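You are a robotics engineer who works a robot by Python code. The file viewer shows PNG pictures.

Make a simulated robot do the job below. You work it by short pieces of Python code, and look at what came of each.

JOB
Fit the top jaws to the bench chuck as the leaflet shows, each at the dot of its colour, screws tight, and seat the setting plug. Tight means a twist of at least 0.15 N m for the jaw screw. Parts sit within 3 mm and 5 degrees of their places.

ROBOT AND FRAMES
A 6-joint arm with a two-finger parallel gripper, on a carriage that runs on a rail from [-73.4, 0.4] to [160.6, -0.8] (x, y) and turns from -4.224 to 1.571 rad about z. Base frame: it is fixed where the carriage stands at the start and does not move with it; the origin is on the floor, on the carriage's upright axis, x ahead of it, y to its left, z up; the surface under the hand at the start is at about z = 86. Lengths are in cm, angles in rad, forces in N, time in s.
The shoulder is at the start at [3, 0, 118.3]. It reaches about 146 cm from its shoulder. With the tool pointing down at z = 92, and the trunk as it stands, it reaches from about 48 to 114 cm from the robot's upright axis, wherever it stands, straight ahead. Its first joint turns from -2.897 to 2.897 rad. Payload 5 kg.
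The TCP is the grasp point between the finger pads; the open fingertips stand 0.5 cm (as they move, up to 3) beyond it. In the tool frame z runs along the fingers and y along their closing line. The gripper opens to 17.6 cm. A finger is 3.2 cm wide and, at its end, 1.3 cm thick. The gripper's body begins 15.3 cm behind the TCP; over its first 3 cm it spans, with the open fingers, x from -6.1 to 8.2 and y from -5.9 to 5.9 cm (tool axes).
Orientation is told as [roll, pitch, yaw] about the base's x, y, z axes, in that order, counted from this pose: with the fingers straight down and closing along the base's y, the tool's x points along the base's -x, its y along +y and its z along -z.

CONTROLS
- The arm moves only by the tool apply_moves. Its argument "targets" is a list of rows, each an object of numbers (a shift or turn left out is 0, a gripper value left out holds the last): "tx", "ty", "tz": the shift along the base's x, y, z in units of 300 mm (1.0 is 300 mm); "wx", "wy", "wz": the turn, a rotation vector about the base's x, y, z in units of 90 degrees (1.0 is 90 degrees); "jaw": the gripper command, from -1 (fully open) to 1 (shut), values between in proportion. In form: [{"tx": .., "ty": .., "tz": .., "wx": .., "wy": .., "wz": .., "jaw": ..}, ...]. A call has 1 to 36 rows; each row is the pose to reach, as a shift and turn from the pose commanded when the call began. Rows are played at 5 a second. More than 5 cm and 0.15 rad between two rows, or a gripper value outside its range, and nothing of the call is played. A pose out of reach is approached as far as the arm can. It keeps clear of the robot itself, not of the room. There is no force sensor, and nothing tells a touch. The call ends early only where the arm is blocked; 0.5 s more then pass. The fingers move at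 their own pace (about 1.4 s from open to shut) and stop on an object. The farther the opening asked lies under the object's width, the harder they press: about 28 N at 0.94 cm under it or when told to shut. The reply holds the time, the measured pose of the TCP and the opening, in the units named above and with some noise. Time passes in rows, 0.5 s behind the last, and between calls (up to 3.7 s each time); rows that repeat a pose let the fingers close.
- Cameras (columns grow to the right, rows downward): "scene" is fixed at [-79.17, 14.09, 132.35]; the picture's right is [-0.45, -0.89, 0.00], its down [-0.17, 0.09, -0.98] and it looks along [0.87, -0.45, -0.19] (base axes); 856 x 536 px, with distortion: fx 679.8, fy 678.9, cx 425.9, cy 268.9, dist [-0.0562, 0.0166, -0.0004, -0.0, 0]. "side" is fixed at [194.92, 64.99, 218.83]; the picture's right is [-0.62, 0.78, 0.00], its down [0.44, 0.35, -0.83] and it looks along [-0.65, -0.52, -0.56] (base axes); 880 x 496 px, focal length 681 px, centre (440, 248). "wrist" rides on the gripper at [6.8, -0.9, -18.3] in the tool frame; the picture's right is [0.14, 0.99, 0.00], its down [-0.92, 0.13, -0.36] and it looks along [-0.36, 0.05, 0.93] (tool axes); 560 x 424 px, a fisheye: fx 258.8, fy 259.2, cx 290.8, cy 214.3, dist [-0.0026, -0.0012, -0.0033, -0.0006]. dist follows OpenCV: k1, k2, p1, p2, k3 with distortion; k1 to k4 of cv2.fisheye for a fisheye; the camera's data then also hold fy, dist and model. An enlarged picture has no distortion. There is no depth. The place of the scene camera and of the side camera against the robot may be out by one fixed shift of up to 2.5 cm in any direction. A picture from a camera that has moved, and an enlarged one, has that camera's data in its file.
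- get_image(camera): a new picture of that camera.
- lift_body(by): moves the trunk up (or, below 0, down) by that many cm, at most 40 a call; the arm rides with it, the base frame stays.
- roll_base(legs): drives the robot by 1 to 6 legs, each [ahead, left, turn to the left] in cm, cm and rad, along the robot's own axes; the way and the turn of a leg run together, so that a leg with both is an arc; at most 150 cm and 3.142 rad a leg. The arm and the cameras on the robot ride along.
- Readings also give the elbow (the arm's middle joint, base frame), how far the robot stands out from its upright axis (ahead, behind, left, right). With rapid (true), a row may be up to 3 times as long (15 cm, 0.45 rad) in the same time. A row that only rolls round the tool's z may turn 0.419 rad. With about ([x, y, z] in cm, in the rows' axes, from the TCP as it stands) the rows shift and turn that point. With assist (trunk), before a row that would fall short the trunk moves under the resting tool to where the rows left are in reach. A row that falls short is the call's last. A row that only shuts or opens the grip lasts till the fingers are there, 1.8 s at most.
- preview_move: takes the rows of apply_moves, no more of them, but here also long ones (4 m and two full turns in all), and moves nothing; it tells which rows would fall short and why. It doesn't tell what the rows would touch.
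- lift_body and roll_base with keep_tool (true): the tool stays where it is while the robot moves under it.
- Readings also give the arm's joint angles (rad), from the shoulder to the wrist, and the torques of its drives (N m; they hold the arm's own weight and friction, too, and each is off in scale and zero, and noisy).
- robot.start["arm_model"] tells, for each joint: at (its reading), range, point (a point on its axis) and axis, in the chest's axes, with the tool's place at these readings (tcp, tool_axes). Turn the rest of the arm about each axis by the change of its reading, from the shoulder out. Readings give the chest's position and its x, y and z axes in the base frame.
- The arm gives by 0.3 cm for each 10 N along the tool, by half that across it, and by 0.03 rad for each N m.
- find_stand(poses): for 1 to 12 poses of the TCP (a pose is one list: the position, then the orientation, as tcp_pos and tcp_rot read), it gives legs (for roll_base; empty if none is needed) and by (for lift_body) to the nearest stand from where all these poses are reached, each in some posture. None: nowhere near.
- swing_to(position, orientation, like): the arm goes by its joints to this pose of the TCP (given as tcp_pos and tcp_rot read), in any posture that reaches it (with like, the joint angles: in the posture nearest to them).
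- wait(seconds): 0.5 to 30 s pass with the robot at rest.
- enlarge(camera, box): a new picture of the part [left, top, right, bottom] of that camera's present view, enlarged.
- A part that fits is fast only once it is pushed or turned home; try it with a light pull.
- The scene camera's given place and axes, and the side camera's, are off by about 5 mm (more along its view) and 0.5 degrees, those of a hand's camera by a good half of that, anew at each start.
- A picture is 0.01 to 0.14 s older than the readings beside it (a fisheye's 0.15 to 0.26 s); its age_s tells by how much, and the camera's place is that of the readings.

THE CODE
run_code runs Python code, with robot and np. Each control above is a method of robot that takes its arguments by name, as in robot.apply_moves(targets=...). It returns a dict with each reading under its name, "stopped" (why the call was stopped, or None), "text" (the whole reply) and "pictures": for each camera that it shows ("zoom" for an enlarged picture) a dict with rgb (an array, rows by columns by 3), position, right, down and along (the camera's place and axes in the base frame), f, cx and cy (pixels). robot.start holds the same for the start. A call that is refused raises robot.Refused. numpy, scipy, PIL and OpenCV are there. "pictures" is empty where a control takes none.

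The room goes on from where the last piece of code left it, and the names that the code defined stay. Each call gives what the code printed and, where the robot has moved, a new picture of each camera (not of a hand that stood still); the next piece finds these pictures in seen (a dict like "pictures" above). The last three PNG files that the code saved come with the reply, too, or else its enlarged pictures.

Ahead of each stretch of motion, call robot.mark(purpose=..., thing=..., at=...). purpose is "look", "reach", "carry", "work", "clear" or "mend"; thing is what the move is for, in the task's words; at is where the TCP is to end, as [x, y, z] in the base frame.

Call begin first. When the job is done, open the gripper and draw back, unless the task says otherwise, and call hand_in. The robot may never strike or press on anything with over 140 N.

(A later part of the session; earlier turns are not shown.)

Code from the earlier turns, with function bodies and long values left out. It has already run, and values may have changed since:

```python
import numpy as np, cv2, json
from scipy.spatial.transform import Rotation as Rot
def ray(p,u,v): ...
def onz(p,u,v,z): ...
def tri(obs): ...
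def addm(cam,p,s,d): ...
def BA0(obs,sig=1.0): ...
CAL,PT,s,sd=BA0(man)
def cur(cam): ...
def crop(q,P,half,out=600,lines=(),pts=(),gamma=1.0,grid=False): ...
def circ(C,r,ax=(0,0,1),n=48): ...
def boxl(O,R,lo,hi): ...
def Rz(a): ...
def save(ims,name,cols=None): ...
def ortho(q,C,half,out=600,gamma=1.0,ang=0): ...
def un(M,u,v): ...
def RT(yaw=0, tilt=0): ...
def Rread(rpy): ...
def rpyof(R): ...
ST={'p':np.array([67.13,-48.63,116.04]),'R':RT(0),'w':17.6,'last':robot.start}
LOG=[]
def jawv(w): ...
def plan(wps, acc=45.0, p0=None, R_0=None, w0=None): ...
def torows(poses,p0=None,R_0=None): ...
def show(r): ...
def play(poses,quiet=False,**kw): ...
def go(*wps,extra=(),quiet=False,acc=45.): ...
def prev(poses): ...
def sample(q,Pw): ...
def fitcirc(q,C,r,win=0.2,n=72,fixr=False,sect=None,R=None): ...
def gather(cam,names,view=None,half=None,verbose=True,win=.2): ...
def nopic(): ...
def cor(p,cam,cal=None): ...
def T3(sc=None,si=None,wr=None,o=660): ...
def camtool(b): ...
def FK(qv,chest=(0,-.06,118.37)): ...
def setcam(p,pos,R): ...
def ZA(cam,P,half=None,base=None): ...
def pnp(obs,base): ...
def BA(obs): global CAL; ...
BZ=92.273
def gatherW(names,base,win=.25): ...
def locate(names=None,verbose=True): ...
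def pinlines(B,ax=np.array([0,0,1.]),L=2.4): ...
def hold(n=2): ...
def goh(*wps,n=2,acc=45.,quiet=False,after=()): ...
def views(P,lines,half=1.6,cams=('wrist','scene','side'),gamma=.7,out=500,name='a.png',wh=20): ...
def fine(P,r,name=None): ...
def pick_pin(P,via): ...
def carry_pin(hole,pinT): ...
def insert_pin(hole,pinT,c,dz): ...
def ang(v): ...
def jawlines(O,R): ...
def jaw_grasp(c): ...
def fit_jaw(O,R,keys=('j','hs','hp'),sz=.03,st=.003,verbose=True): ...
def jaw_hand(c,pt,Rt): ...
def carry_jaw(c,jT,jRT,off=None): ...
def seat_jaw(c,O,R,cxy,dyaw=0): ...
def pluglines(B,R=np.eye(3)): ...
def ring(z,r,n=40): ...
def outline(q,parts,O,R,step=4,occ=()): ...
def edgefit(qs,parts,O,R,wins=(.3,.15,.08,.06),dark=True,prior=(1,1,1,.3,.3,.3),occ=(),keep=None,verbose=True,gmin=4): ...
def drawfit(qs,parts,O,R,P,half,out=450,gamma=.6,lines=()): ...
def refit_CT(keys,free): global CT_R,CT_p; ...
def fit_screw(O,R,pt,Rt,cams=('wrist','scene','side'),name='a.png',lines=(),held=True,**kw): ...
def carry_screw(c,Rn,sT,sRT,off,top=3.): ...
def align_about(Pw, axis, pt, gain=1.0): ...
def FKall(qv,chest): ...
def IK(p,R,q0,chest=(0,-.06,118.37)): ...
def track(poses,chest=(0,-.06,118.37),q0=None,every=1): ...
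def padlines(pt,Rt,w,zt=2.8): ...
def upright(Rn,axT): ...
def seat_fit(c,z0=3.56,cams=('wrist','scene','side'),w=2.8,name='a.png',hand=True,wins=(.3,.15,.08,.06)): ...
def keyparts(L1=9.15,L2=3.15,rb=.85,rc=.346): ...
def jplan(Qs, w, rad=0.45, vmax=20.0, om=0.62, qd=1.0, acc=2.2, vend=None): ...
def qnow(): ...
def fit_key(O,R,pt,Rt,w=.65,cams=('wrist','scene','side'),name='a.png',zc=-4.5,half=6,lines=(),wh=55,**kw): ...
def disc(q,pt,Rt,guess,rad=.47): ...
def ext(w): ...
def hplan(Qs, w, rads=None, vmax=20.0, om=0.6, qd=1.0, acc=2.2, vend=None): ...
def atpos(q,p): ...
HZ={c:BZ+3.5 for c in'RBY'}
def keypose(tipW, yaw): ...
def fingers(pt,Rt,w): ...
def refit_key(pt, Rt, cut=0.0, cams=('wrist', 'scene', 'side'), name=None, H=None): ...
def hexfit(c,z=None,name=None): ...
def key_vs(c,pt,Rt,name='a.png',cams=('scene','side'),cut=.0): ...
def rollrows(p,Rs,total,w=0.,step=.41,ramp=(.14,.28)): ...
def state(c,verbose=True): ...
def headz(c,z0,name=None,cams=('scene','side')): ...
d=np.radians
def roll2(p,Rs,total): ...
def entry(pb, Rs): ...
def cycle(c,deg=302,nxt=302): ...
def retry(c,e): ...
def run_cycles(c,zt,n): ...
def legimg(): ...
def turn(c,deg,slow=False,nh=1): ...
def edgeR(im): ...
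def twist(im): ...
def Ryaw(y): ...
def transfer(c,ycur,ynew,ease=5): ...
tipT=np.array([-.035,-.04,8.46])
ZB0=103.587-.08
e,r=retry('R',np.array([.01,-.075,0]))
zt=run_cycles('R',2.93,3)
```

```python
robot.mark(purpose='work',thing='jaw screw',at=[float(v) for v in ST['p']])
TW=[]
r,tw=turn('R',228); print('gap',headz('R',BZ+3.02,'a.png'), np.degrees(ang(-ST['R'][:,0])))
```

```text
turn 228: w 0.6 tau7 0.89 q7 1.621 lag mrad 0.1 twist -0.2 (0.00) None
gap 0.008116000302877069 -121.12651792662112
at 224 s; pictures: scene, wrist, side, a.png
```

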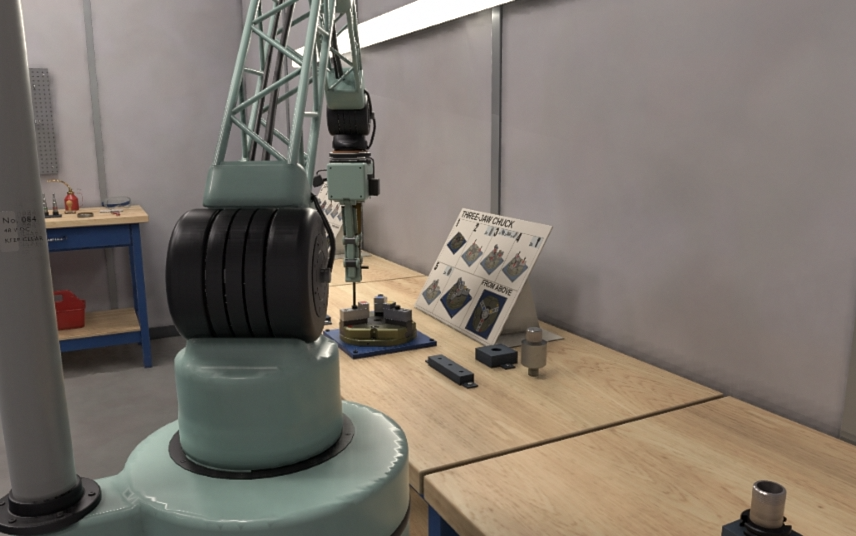

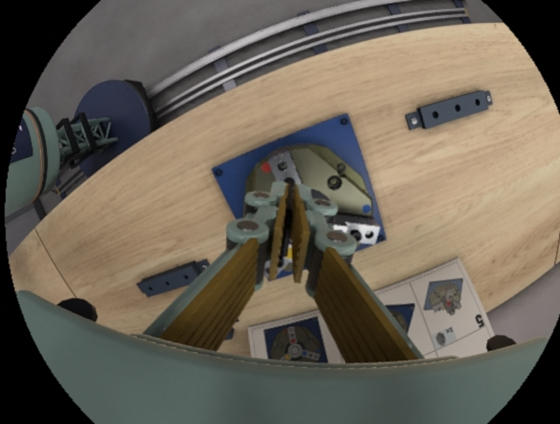

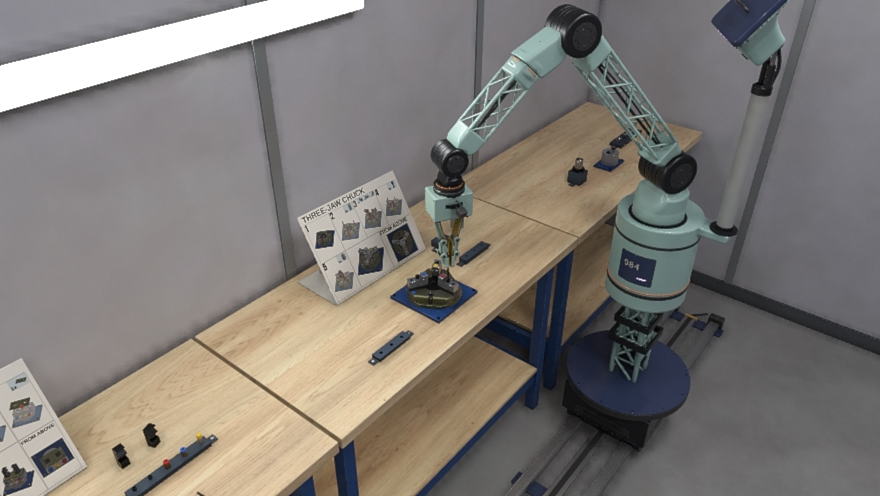

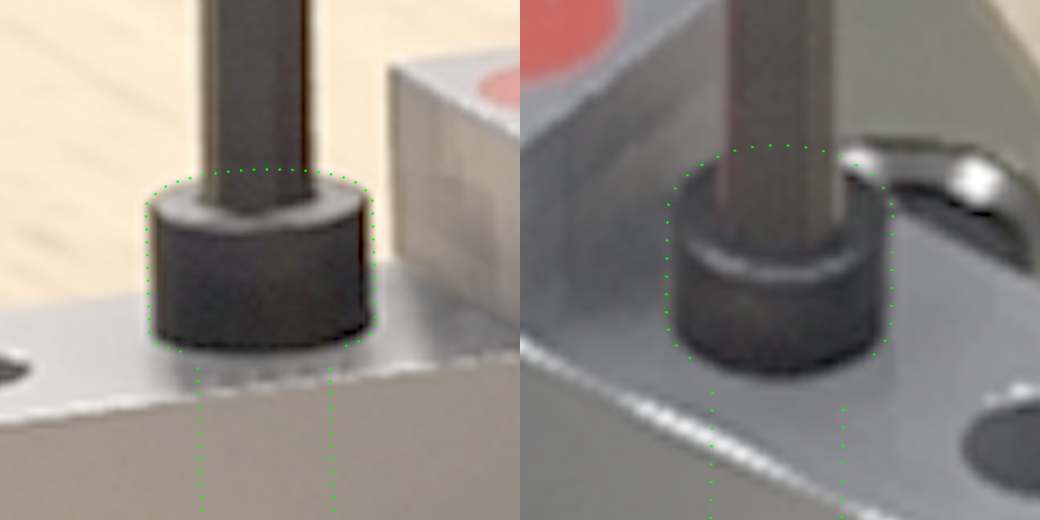

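```python
print([(round(np.degrees(ang(-l[1][:,0]))),l[3]['joint torques'][6],l[3]['grip_width']) for l in LOG[-22:]])
for a in (24,15,12,10,8):
    r,tw=turn('R',a,slow=True)
    if tw>=2 or r['grip_width']>=.63 or r['stopped']: break
print('gap',headz('R',BZ+3.0,'a.png'), np.degrees(ang(-ST['R'][:,0])))
save(np.hstack(TW),'b.png')
```

```text
[(160, 0.59, 0.6), (102, 1.07, 0.6), (102, 0.69, 0.6), (102, 0.97, 0.6), (102, 1.16, 0.6), (102, 0.84, 0.6), (102, 0.54, 0.6), (-103, 0.85, 0.6), (-118, 0.67, 0.6), (-133, 0.75, 0.6), (-148, 1.02, 0.6), (-163, 1.05, 0.6), (-178, 1.19, 0.63), (91, 0.99, 0.6), (91, 0.79, 0.6), (107, 0.97, 0.6), (107, 0.49, 0.6), (107, 0.88, 0.6), (107, 0.25, 0.6), (107, 0.25, 0.6), (107, 0.78, 0.6), (-121, 0.89, 0.6)]
turn 24: w 0.6 tau7 0.79 q7 2.035 lag mrad 4.9 twist 0.5 (0.00) None
turn 15: w 0.6 tau7 1.21 q7 2.288 lag mrad 5.7 twist 1.7 (0.00) None
turn 12: w 0.62 tau7 0.79 q7 2.501 lag mrad 7.2 twist 2.2 (0.00) None
gap 0.005173797546746073 -172.12639849908982
at 227 s; pictures: scene, wrist, side, a.png, b.png
```

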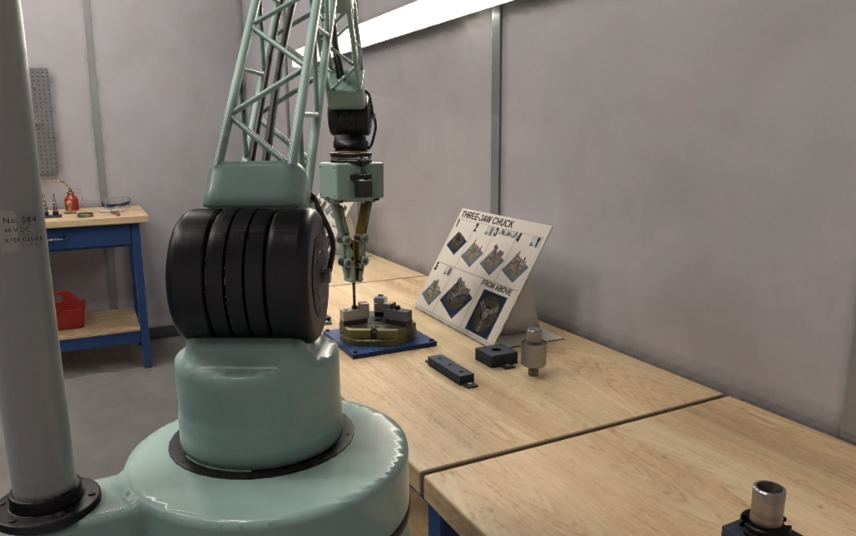

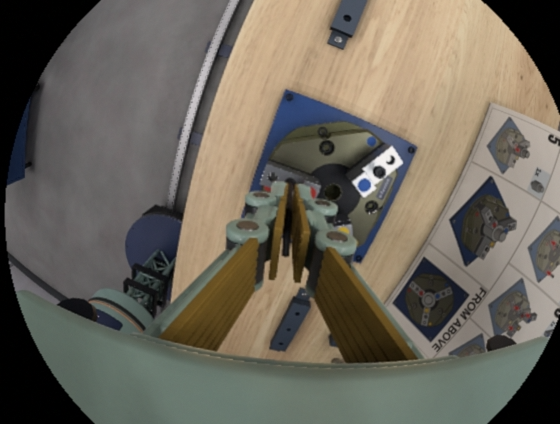

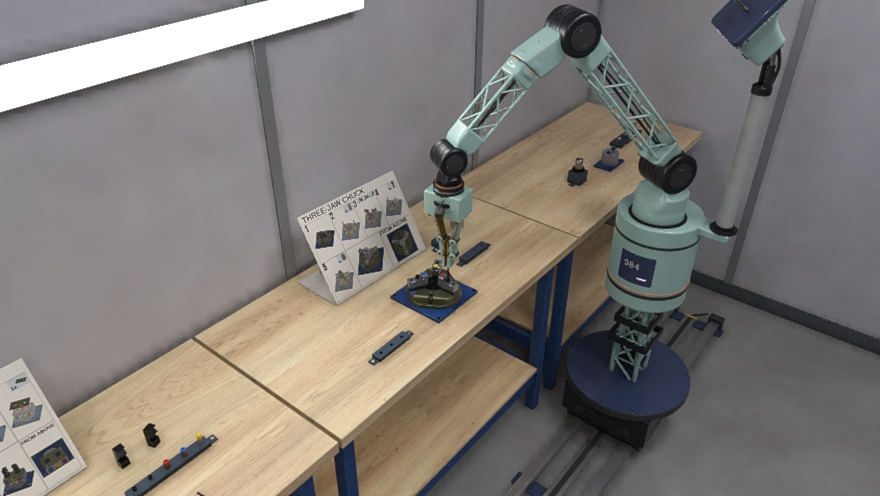

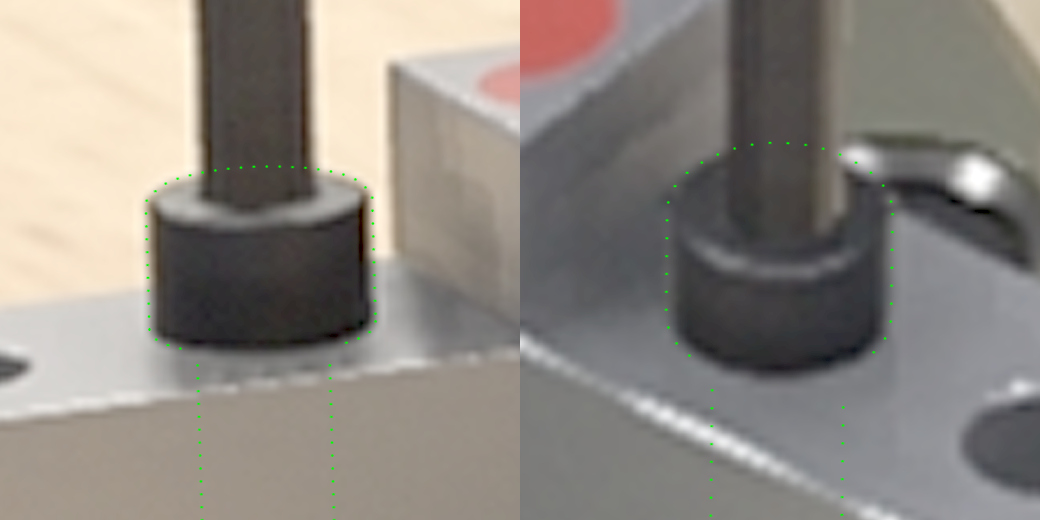

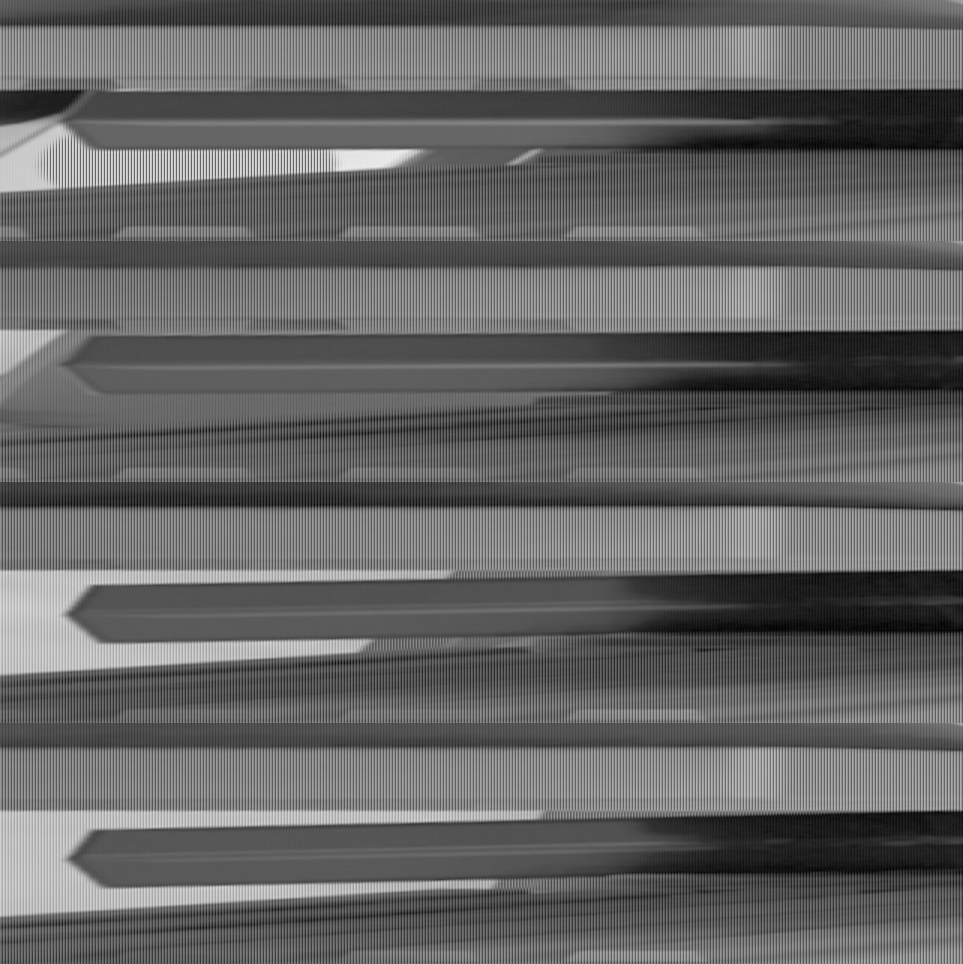

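```python
z=robot.get_image(camera='wrist'); print(z.keys())
def tau(n=40):
    T=[];W=[];E=[]
    for i in range(n):
        z=robot.get_image(camera='side')
        if 'joint torques' not in z: return None
        T.append(z['joint torques'][6]); W.append(z['grip_width']); E.append(Rot.from_matrix(Rread(z['tcp_rot'])@ST['R'].T).as_rotvec()[2])
    return np.mean(T),np.std(T),np.mean(W),np.mean(E)*1000,np.std(E)*1000
print(tau(10))
for l in LOG[-26:]: print(round(np.degrees(ang(-l[1][:,0]))),l[3]['joint torques'][6],l[3]['grip_width'],'%.1f'%(1000*Rot.from_matrix(Rread(l[3]['tcp_rot'])@l[1].T).as_rotvec()[2]))
```

```text
dict_keys(['stopped', 'text', 'taken', 'pictures'])
None
102 0.71 0.6 5.0
160 0.59 0.6 0.7
102 1.07 0.6 -4.0
102 0.69 0.6 -3.0
102 0.97 0.6 -4.0
102 1.16 0.6 3.0
102 0.84 0.6 0.0
102 0.54 0.6 -2.0
-103 0.85 0.6 0.9
-118 0.67 0.6 8.7
-133 0.75 0.6 2.5
-148 1.02 0.6 7.3
-163 1.05 0.6 11.1
-178 1.19 0.63 8.9
91 0.99 0.6 1.0
91 0.79 0.6 -3.0
107 0.97 0.6 -2.3
107 0.49 0.6 -1.3
107 0.88 0.6 2.7
107 0.25 0.6 -2.3
107 0.25 0.6 -3.3
107 0.78 0.6 -2.3
-121 0.89 0.6 0.1
-145 0.79 0.6 4.9
-160 1.21 0.6 5.7
-172 0.79 0.62 7.2
at 227 s; pictures: none, as the robot has not moved
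```

```python
r,tw=turn('R',9,slow=True); print(np.degrees(ang(-ST['R'][:,0]))); save(np.hstack(TW[-2:]).astype(np.uint8),'b.png')
```

```text
turn 9: w 0.62 tau7 1.0 q7 2.648 lag mrad 13.1 twist 2.7 (0.00) None
178.8736166631212
at 228 s; pictures: scene, wrist, side, b.png
```

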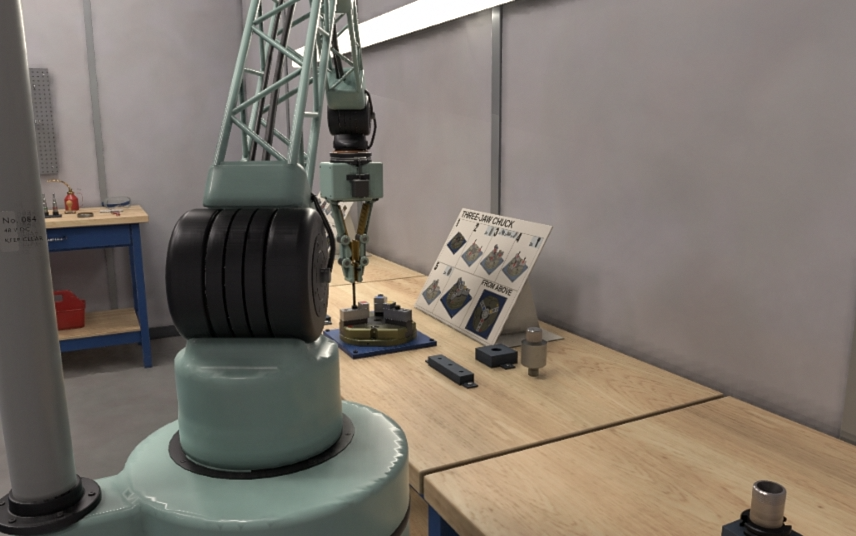

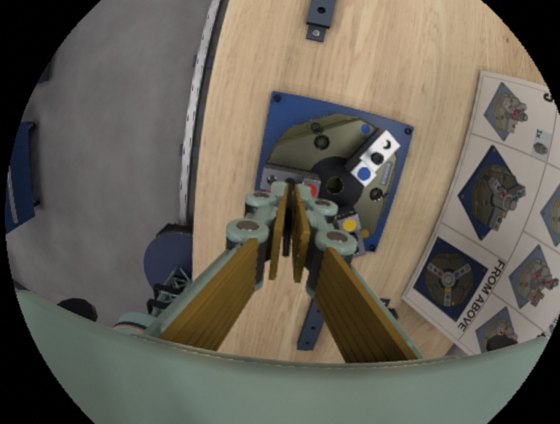

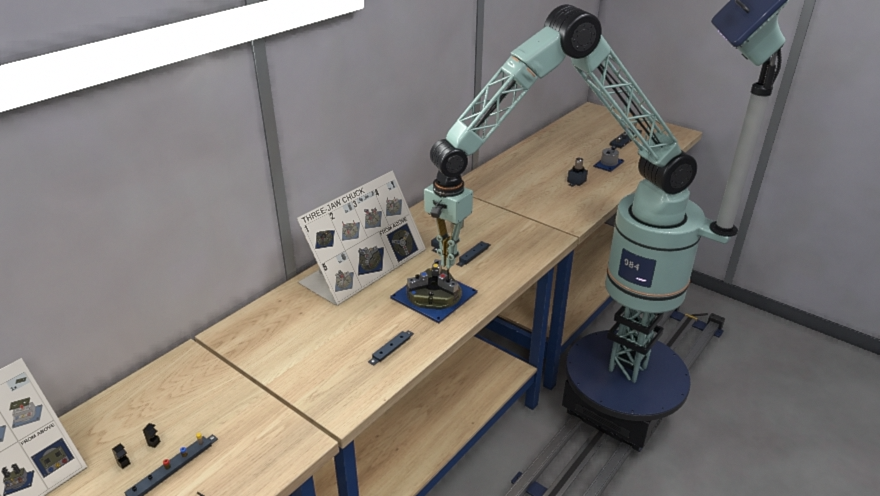

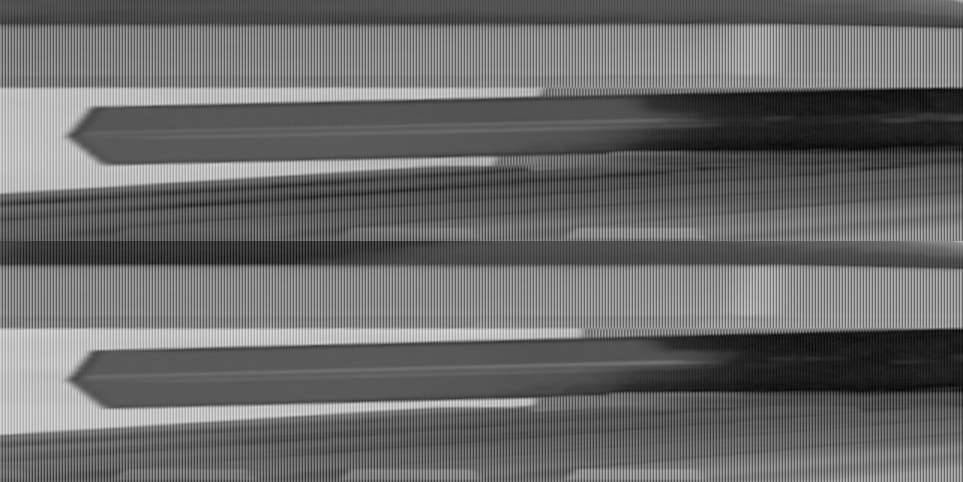

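```python
print(transfer('B',-181.1,89.2)); print(ST['p'])
a,im=hexfit('B') if False else (None,None)
```

```text
t 232.4 tcp [ 65.37 -45.63 104.46] d [0.035 0.026 0.053] rot [0.004, -0.001, 1.555] e [-0.001  0.003 -0.001] w 0.62 stop None 
  q [0.553, 0.744, 0.0, 1.489, 0.0, 0.915, -2.108] tau [4.24, -47.91, -5.61, -18.05, 0.13, -0.34, 0.75]
tip xy [ 0.04  -0.003] tip z over base 3.849 give 0.105 yaw 89.2 cmd 89.2 w 0.62 q7 -2.108 tau7 0.75 nfeat 12
tip-head: fixed cams [ 0.025 -0.021  0.319] wrist [ 0.04  -0.003  0.349]
(array([ 0.025, -0.021,  0.319]), array([ 0.04 , -0.003,  0.349]))
[ 65.335 -45.656 104.407]
at 232 s; pictures: scene, wrist, side, a.png
```

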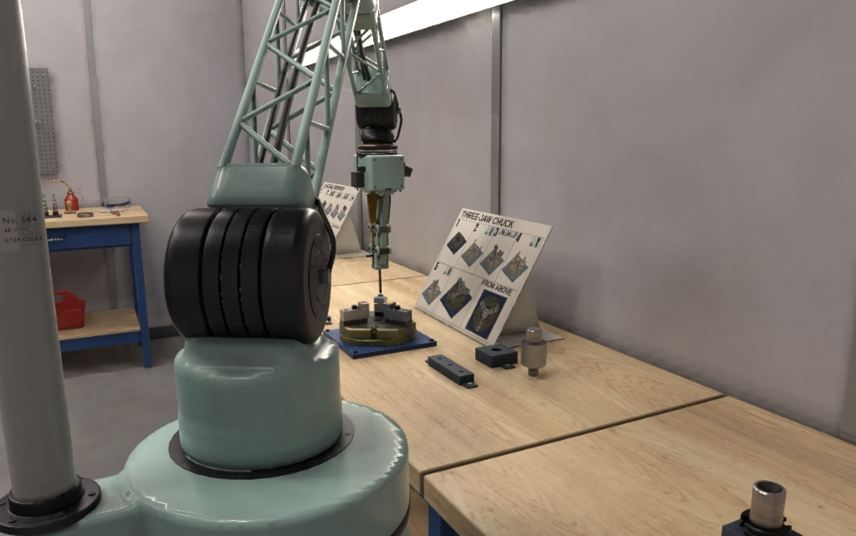

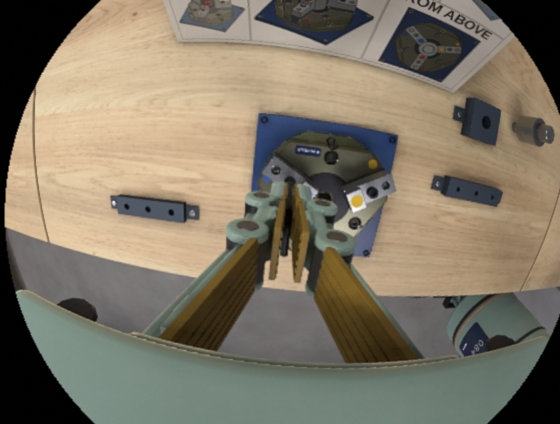

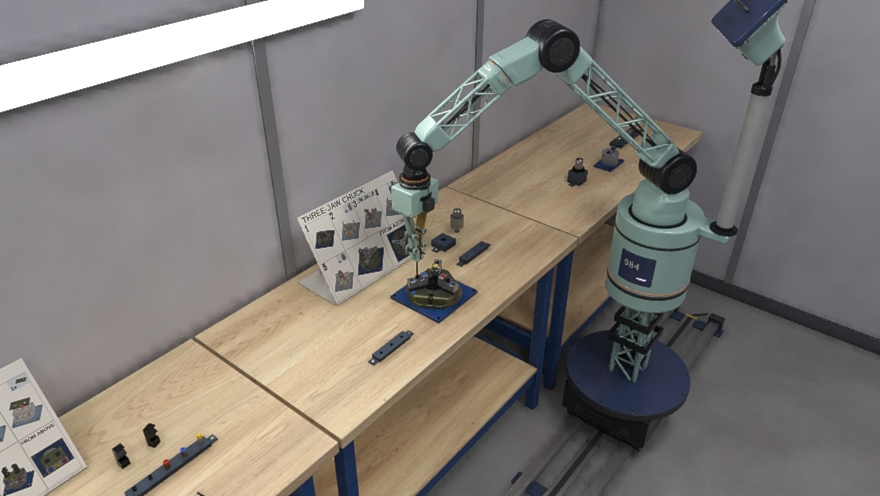

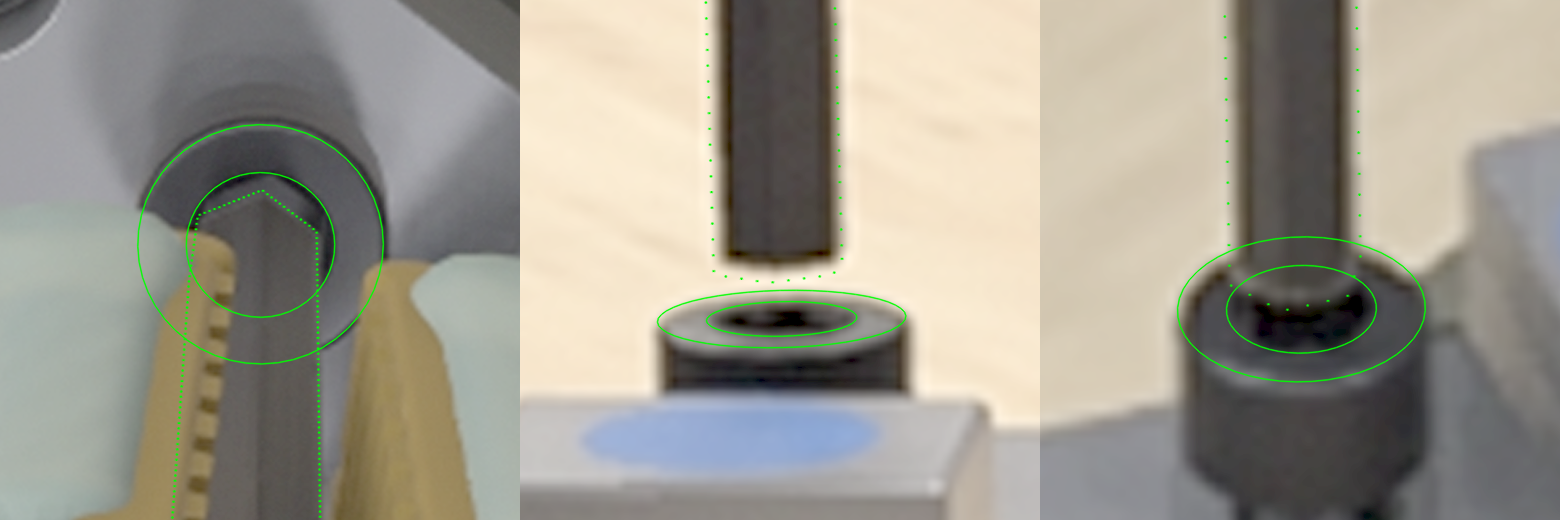

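```python
pb=np.r_[ST['p'][:2]+[-.035,.02],ZB0]
robot.mark(purpose='reach',thing='jaw screw',at=[float(v) for v in pb])
ps=entry(pb,ST['R']); r=play(ps,quiet=True); pt,Rt=state('B'); e=pt+Rt@tipT-PT['sB']; print(key_vs('B',pt,Rt,cut=.7), twist(legimg()))
```

```text
tip xy [0.003 0.009] tip z over base 3.019 give 0.175 yaw 90.4 cmd 89.2 w 0.62 q7 -2.112 tau7 0.65 nfeat 7
tip-head: fixed cams [-0.013 -0.001 -0.571] wrist [ 0.003  0.009 -0.481]
(array([-0.013, -0.001, -0.571]), array([ 0.003,  0.009, -0.481])) (np.float64(0.0), 0.0)
at 234 s; pictures: scene, wrist, side, a.png
```

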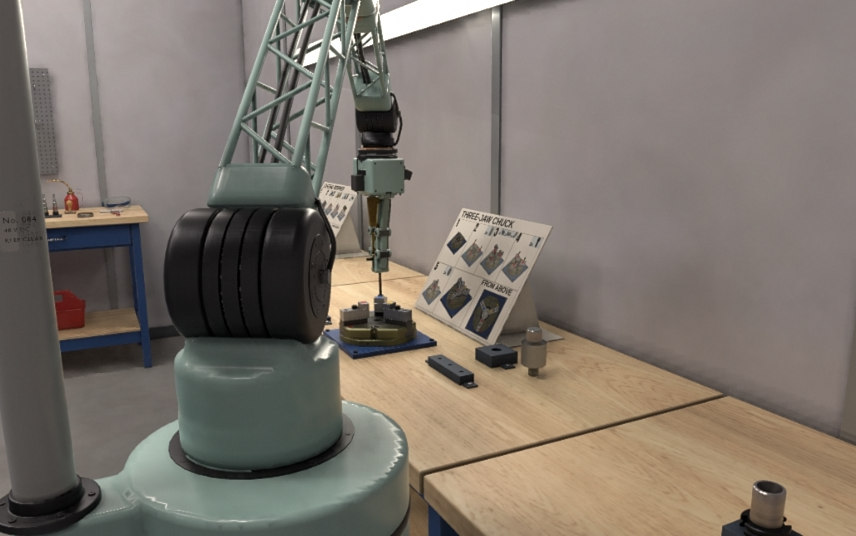

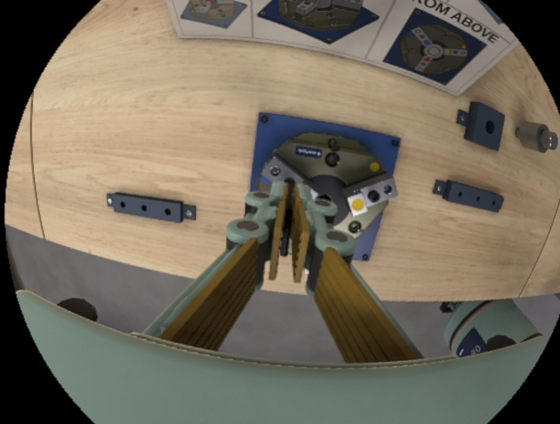

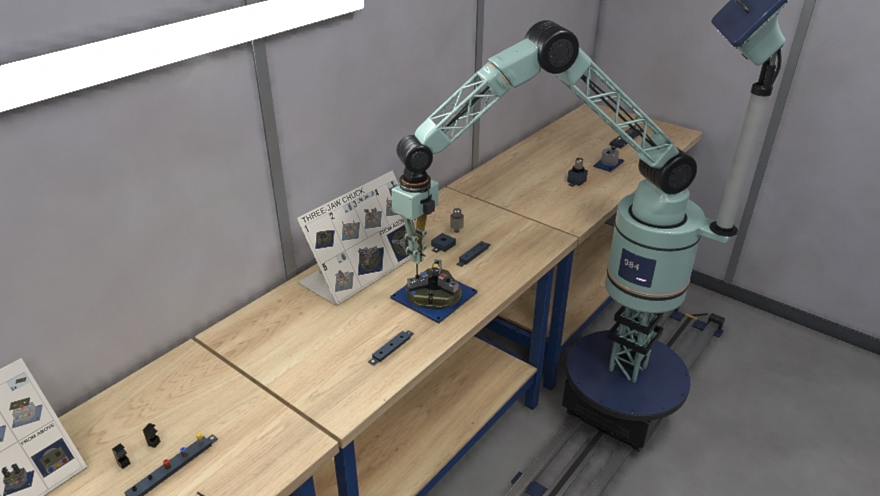

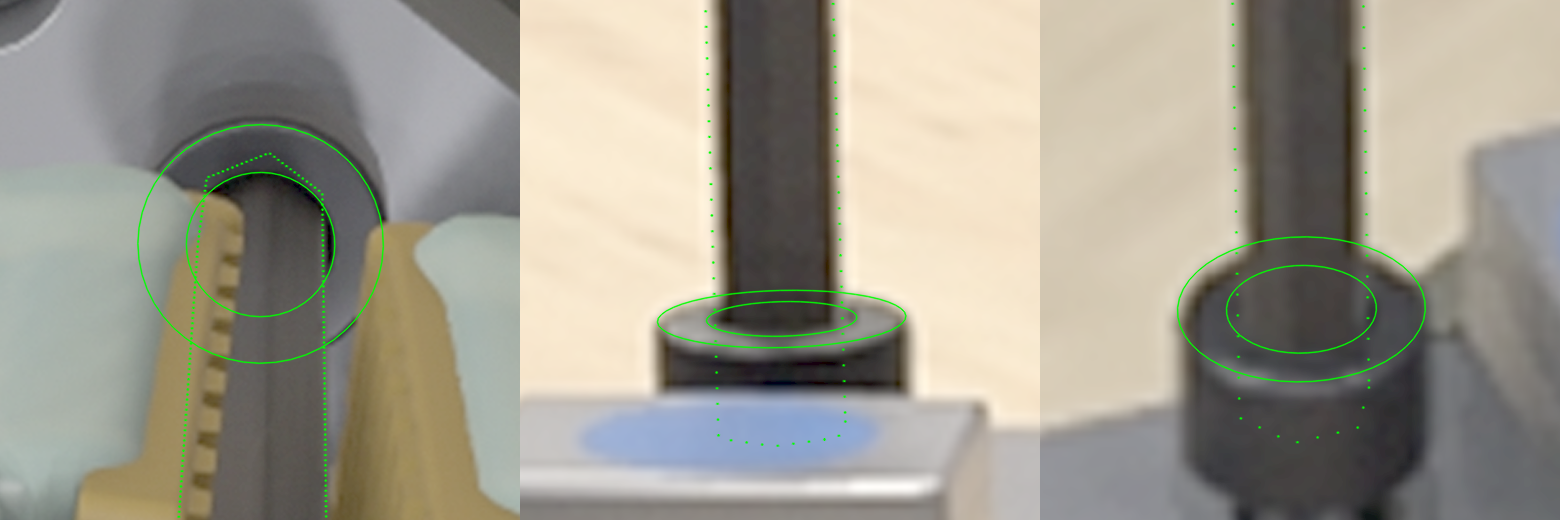

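```python
def cycle2(c,zt,deg=302,nxt=302):
    robot.mark(purpose='work',thing='jaw screw',at=[float(v) for v in ST['p']])
    p1=ST['p'].copy(); Rs=ST['R'].copy(); dz=.125*(deg-2)/360
    ps=roll2(p1,Rs,d(deg)); Re=ps[-1][1]; up=p1+[0,0,.8]
    ps+=[(p1+[0,0,.4],Re,0.),(up,Re,0.)]+roll2(up,Re,-d(nxt-8))
    Rn=Re@Rz(-d(nxt)); pb=p1-[0,0,dz]; ps+=[entry(pb+[0,0,.08],Rn)[0]]
    r=play(ps,quiet=True)
    if r['stopped']: return None,r
    pt,Rt=state(c); HZ[c]=BZ+zt-dz+.48; a,b=key_vs(c,pt,Rt,name='h.png'); e=(a[:2]+[.015,.01]+b[:2])/2
    pb[:2]-=np.clip(e,-.1,.1)*.9
    r=play(entry(pb,Rn)[1:],quiet=True); pt,Rt=state(c); e=pt+Rt@tipT-PT['s'+c]; zt-=dz
    if e[2]-zt>.3 and not r['stopped']:
        print('  not in; twisting in'); robot.mark(purpose='mend',thing='jaw screw',at=[float(v) for v in ST['p']]); e,r=retry(c,e)
    print('gap %.3f'%headz(c,BZ+zt+.48,'a.png',cams=('side',)),'expected tip %.3f'%zt,'got %.3f'%e[2],r['stopped'])
    return (zt if abs(e[2]-zt)<.15 and not r['stopped'] else None),r
zt,r=cycle2('B',3.02,deg=288); print(zt,ST['p'])
```

```text
tip xy [ 0.045 -0.015] tip z over base 3.564 give 0.019 yaw 98.4 cmd 99.2 w 0.62 q7 -2.281 tau7 0.91 nfeat 12
tip-head: fixed cams [ 0.032 -0.044 -0.025] wrist [ 0.045 -0.015  0.163]
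tip xy [-0.03   0.043] tip z over base 2.973 give 0.228 yaw 103.3 cmd 103.2 w 0.62 q7 -2.354 tau7 0.9 nfeat 12
gap 0.394 expected tip 2.921 got 2.972 None
2.9206944444444445 [ 65.259 -45.614 103.408]
at 243 s; pictures: scene, wrist, side, h.png, a.png
```

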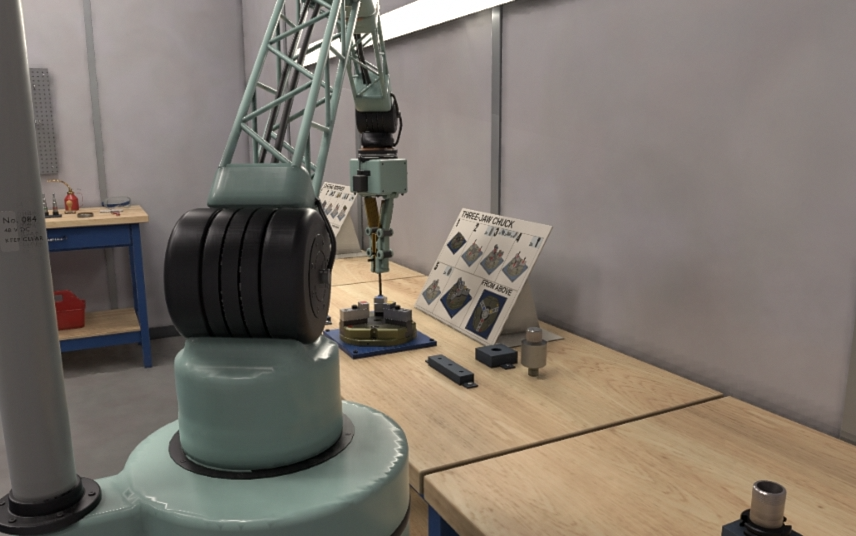

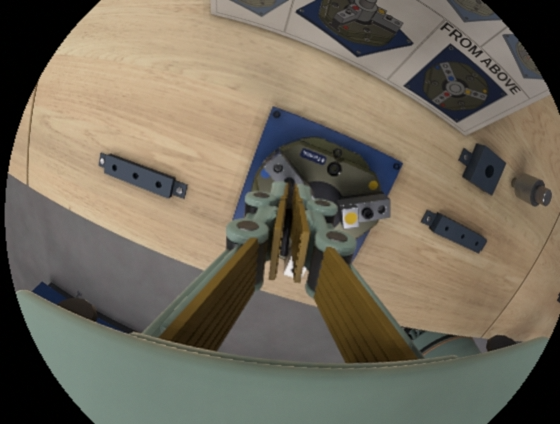

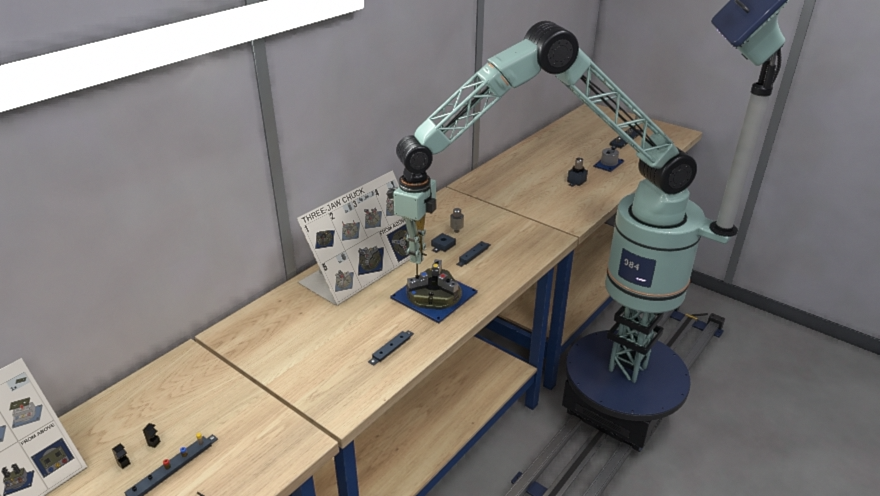

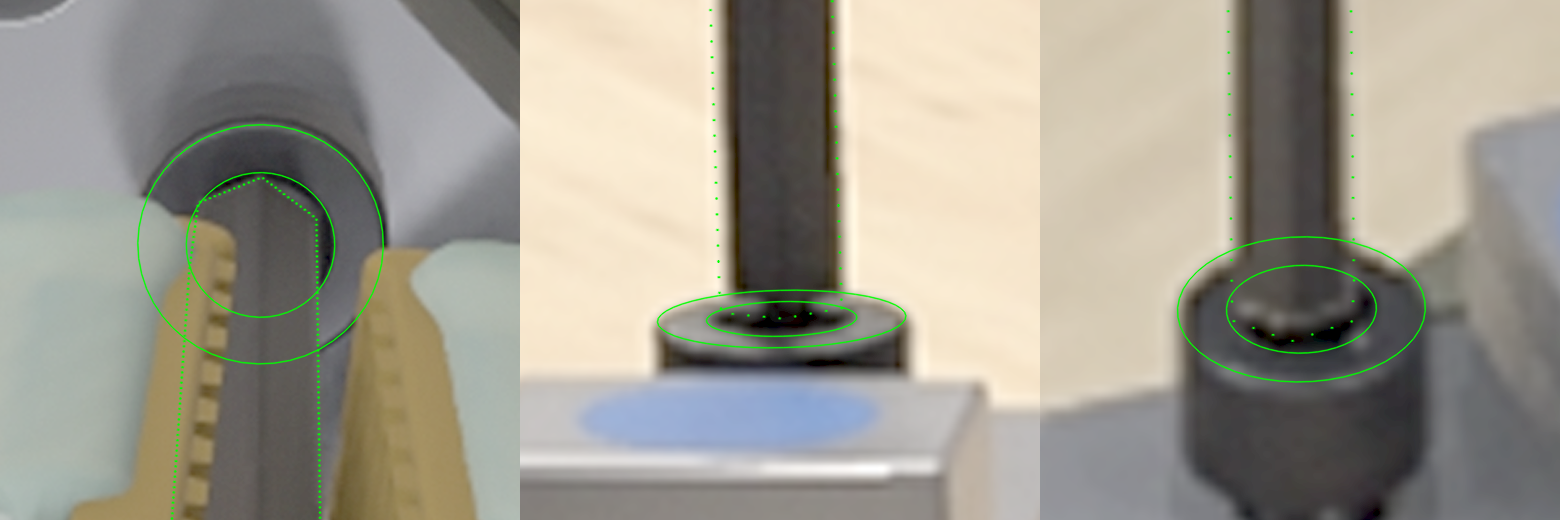

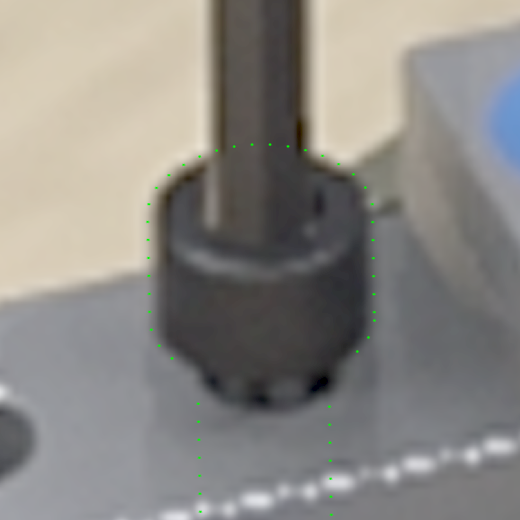

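```python
for i in range(3):
    zt,r=cycle2('B',zt); print(zt,ST['p'])
    if zt is None: break
```

```text
tip xy [0.001 0.022] tip z over base 3.561 give 0.121 yaw 97.0 cmd 99.2 w 0.62 q7 -2.281 tau7 1.09 nfeat 5
tip-head: fixed cams [ 0.01  -0.033  0.206] wrist [0.001 0.022 0.265]
tip xy [-0.042  0.038] tip z over base 2.923 give 0.282 yaw 104.7 cmd 103.2 w 0.62 q7 -2.36 tau7 0.87 nfeat 5
gap 0.294 expected tip 2.817 got 2.923 None
2.816527777777778 [ 65.247 -45.614 103.304]
tip xy [-0.013  0.024] tip z over base 3.405 give 0.069 yaw 98.2 cmd 99.2 w 0.62 q7 -2.278 tau7 0.74 nfeat 12
tip-head: fixed cams [-0.048 -0.031 -0.012] wrist [-0.013  0.024  0.213]
tip xy [-0.024  0.023] tip z over base 2.833 give 0.297 yaw 104.7 cmd 103.2 w 0.62 q7 -2.349 tau7 1.03 nfeat 4
gap 0.188 expected tip 2.712 got 2.833 None
2.7123611111111114 [ 65.268 -45.615 103.199]
tip xy [-0.046  0.067] tip z over base 3.225 give -0.008 yaw 97.5 cmd 99.2 w 0.62 q7 -2.274 tau7 1.01 nfeat 4
tip-head: fixed cams [-0.047 -0.013  0.073] wrist [-0.046  0.067  0.137]
tip xy [-0.006  0.282] tip z over base 2.593 give 0.161 yaw 103.2 cmd 103.2 w 0.62 q7 -2.356 tau7 0.73 nfeat 2
gap 0.084 expected tip 2.608 got 2.593 None
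2.608194444444445 [ 65.303 -45.644 103.095]
at 271 s; pictures: scene, wrist, side, h.png, a.png
```

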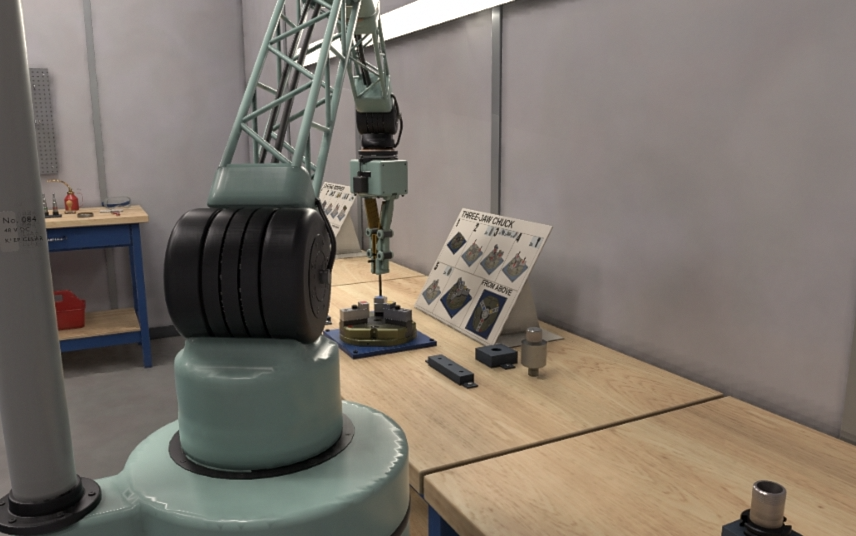

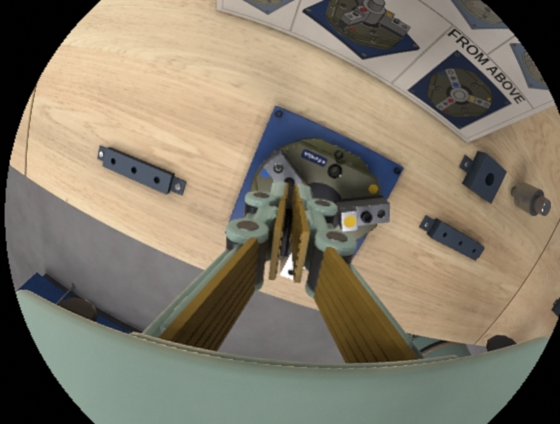

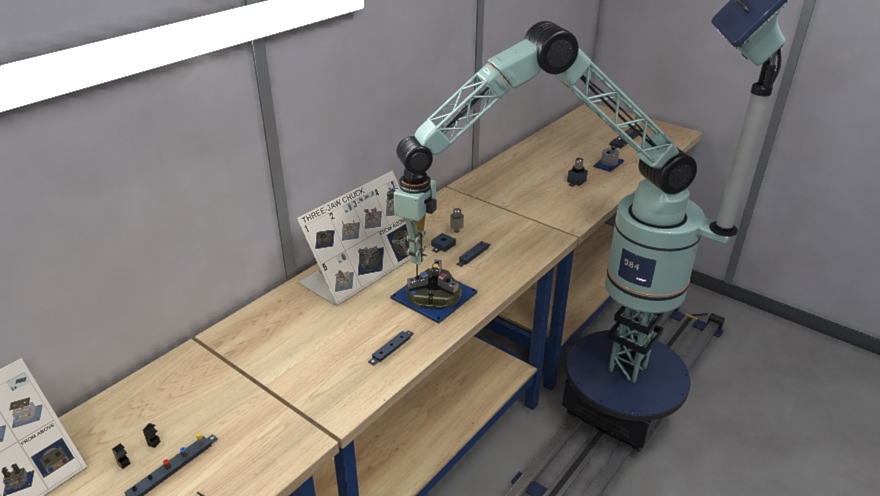

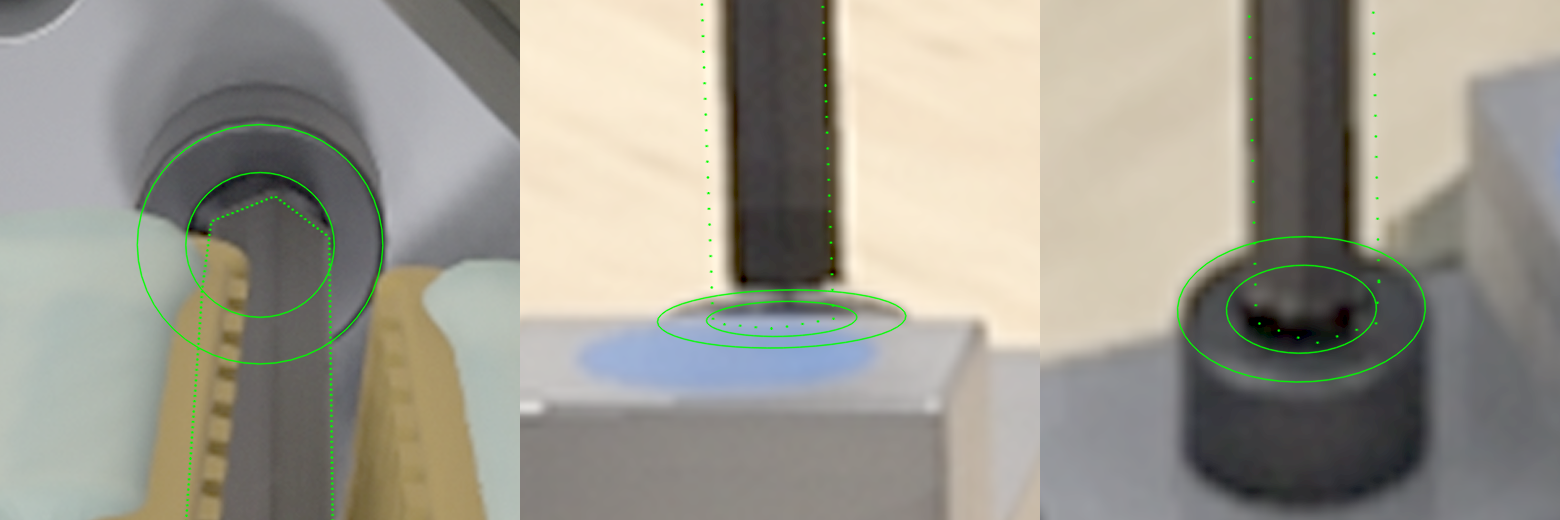

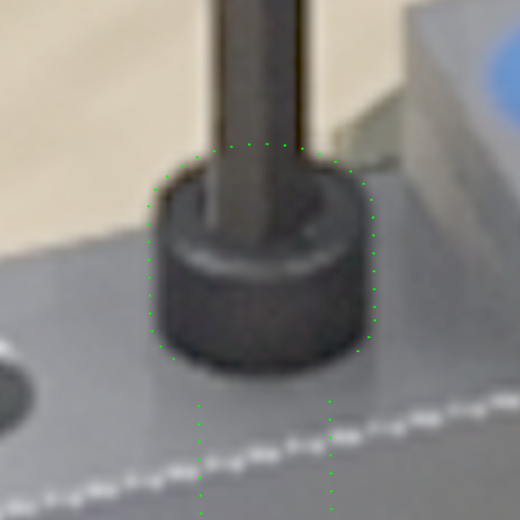

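```python
gv=ST['last']['tcp_pos'][2]-ST['p'][2]; print('give',gv)
if gv<.4:
    robot.mark(purpose='work',thing='jaw screw',at=[float(v) for v in ST['p']]); TW=[]
    r,tw=turn('B',246); print('gap',headz('B',BZ+3.0,cams=('side',)))
    for a in (24,12,8,6):
        if tw>=2.5 or r['grip_width']>=.65 or r['stopped']: break
        r,tw=turn('B',a,slow=True)
    print('gap',headz('B',BZ+3.0,'a.png',cams=('side',)), np.degrees(ang(-ST['R'][:,0])))
    save(np.hstack([t.mean(2).astype(np.uint8) for t in TW])[...,None].repeat(3,2),'b.png')
```

```text
give 0.23480555555556748
turn 246: w 0.62 tau7 0.88 q7 1.944 lag mrad -0.2 twist 0.2 (0.00) None
gap 0.005872703208567032
turn 24: w 0.62 tau7 0.99 q7 2.356 lag mrad -0.3 twist 1.7 (0.00) None
turn 12: w 0.62 tau7 1.06 q7 2.557 lag mrad 2.1 twist 2.5 (0.00) None
turn 8: w 0.61 tau7 1.17 q7 2.691 lag mrad 10.5 twist 3.0 (0.00) None
gap 0.010537641899460937 173.17362291256012
at 277 s; pictures: scene, wrist, side, a.png, b.png
```

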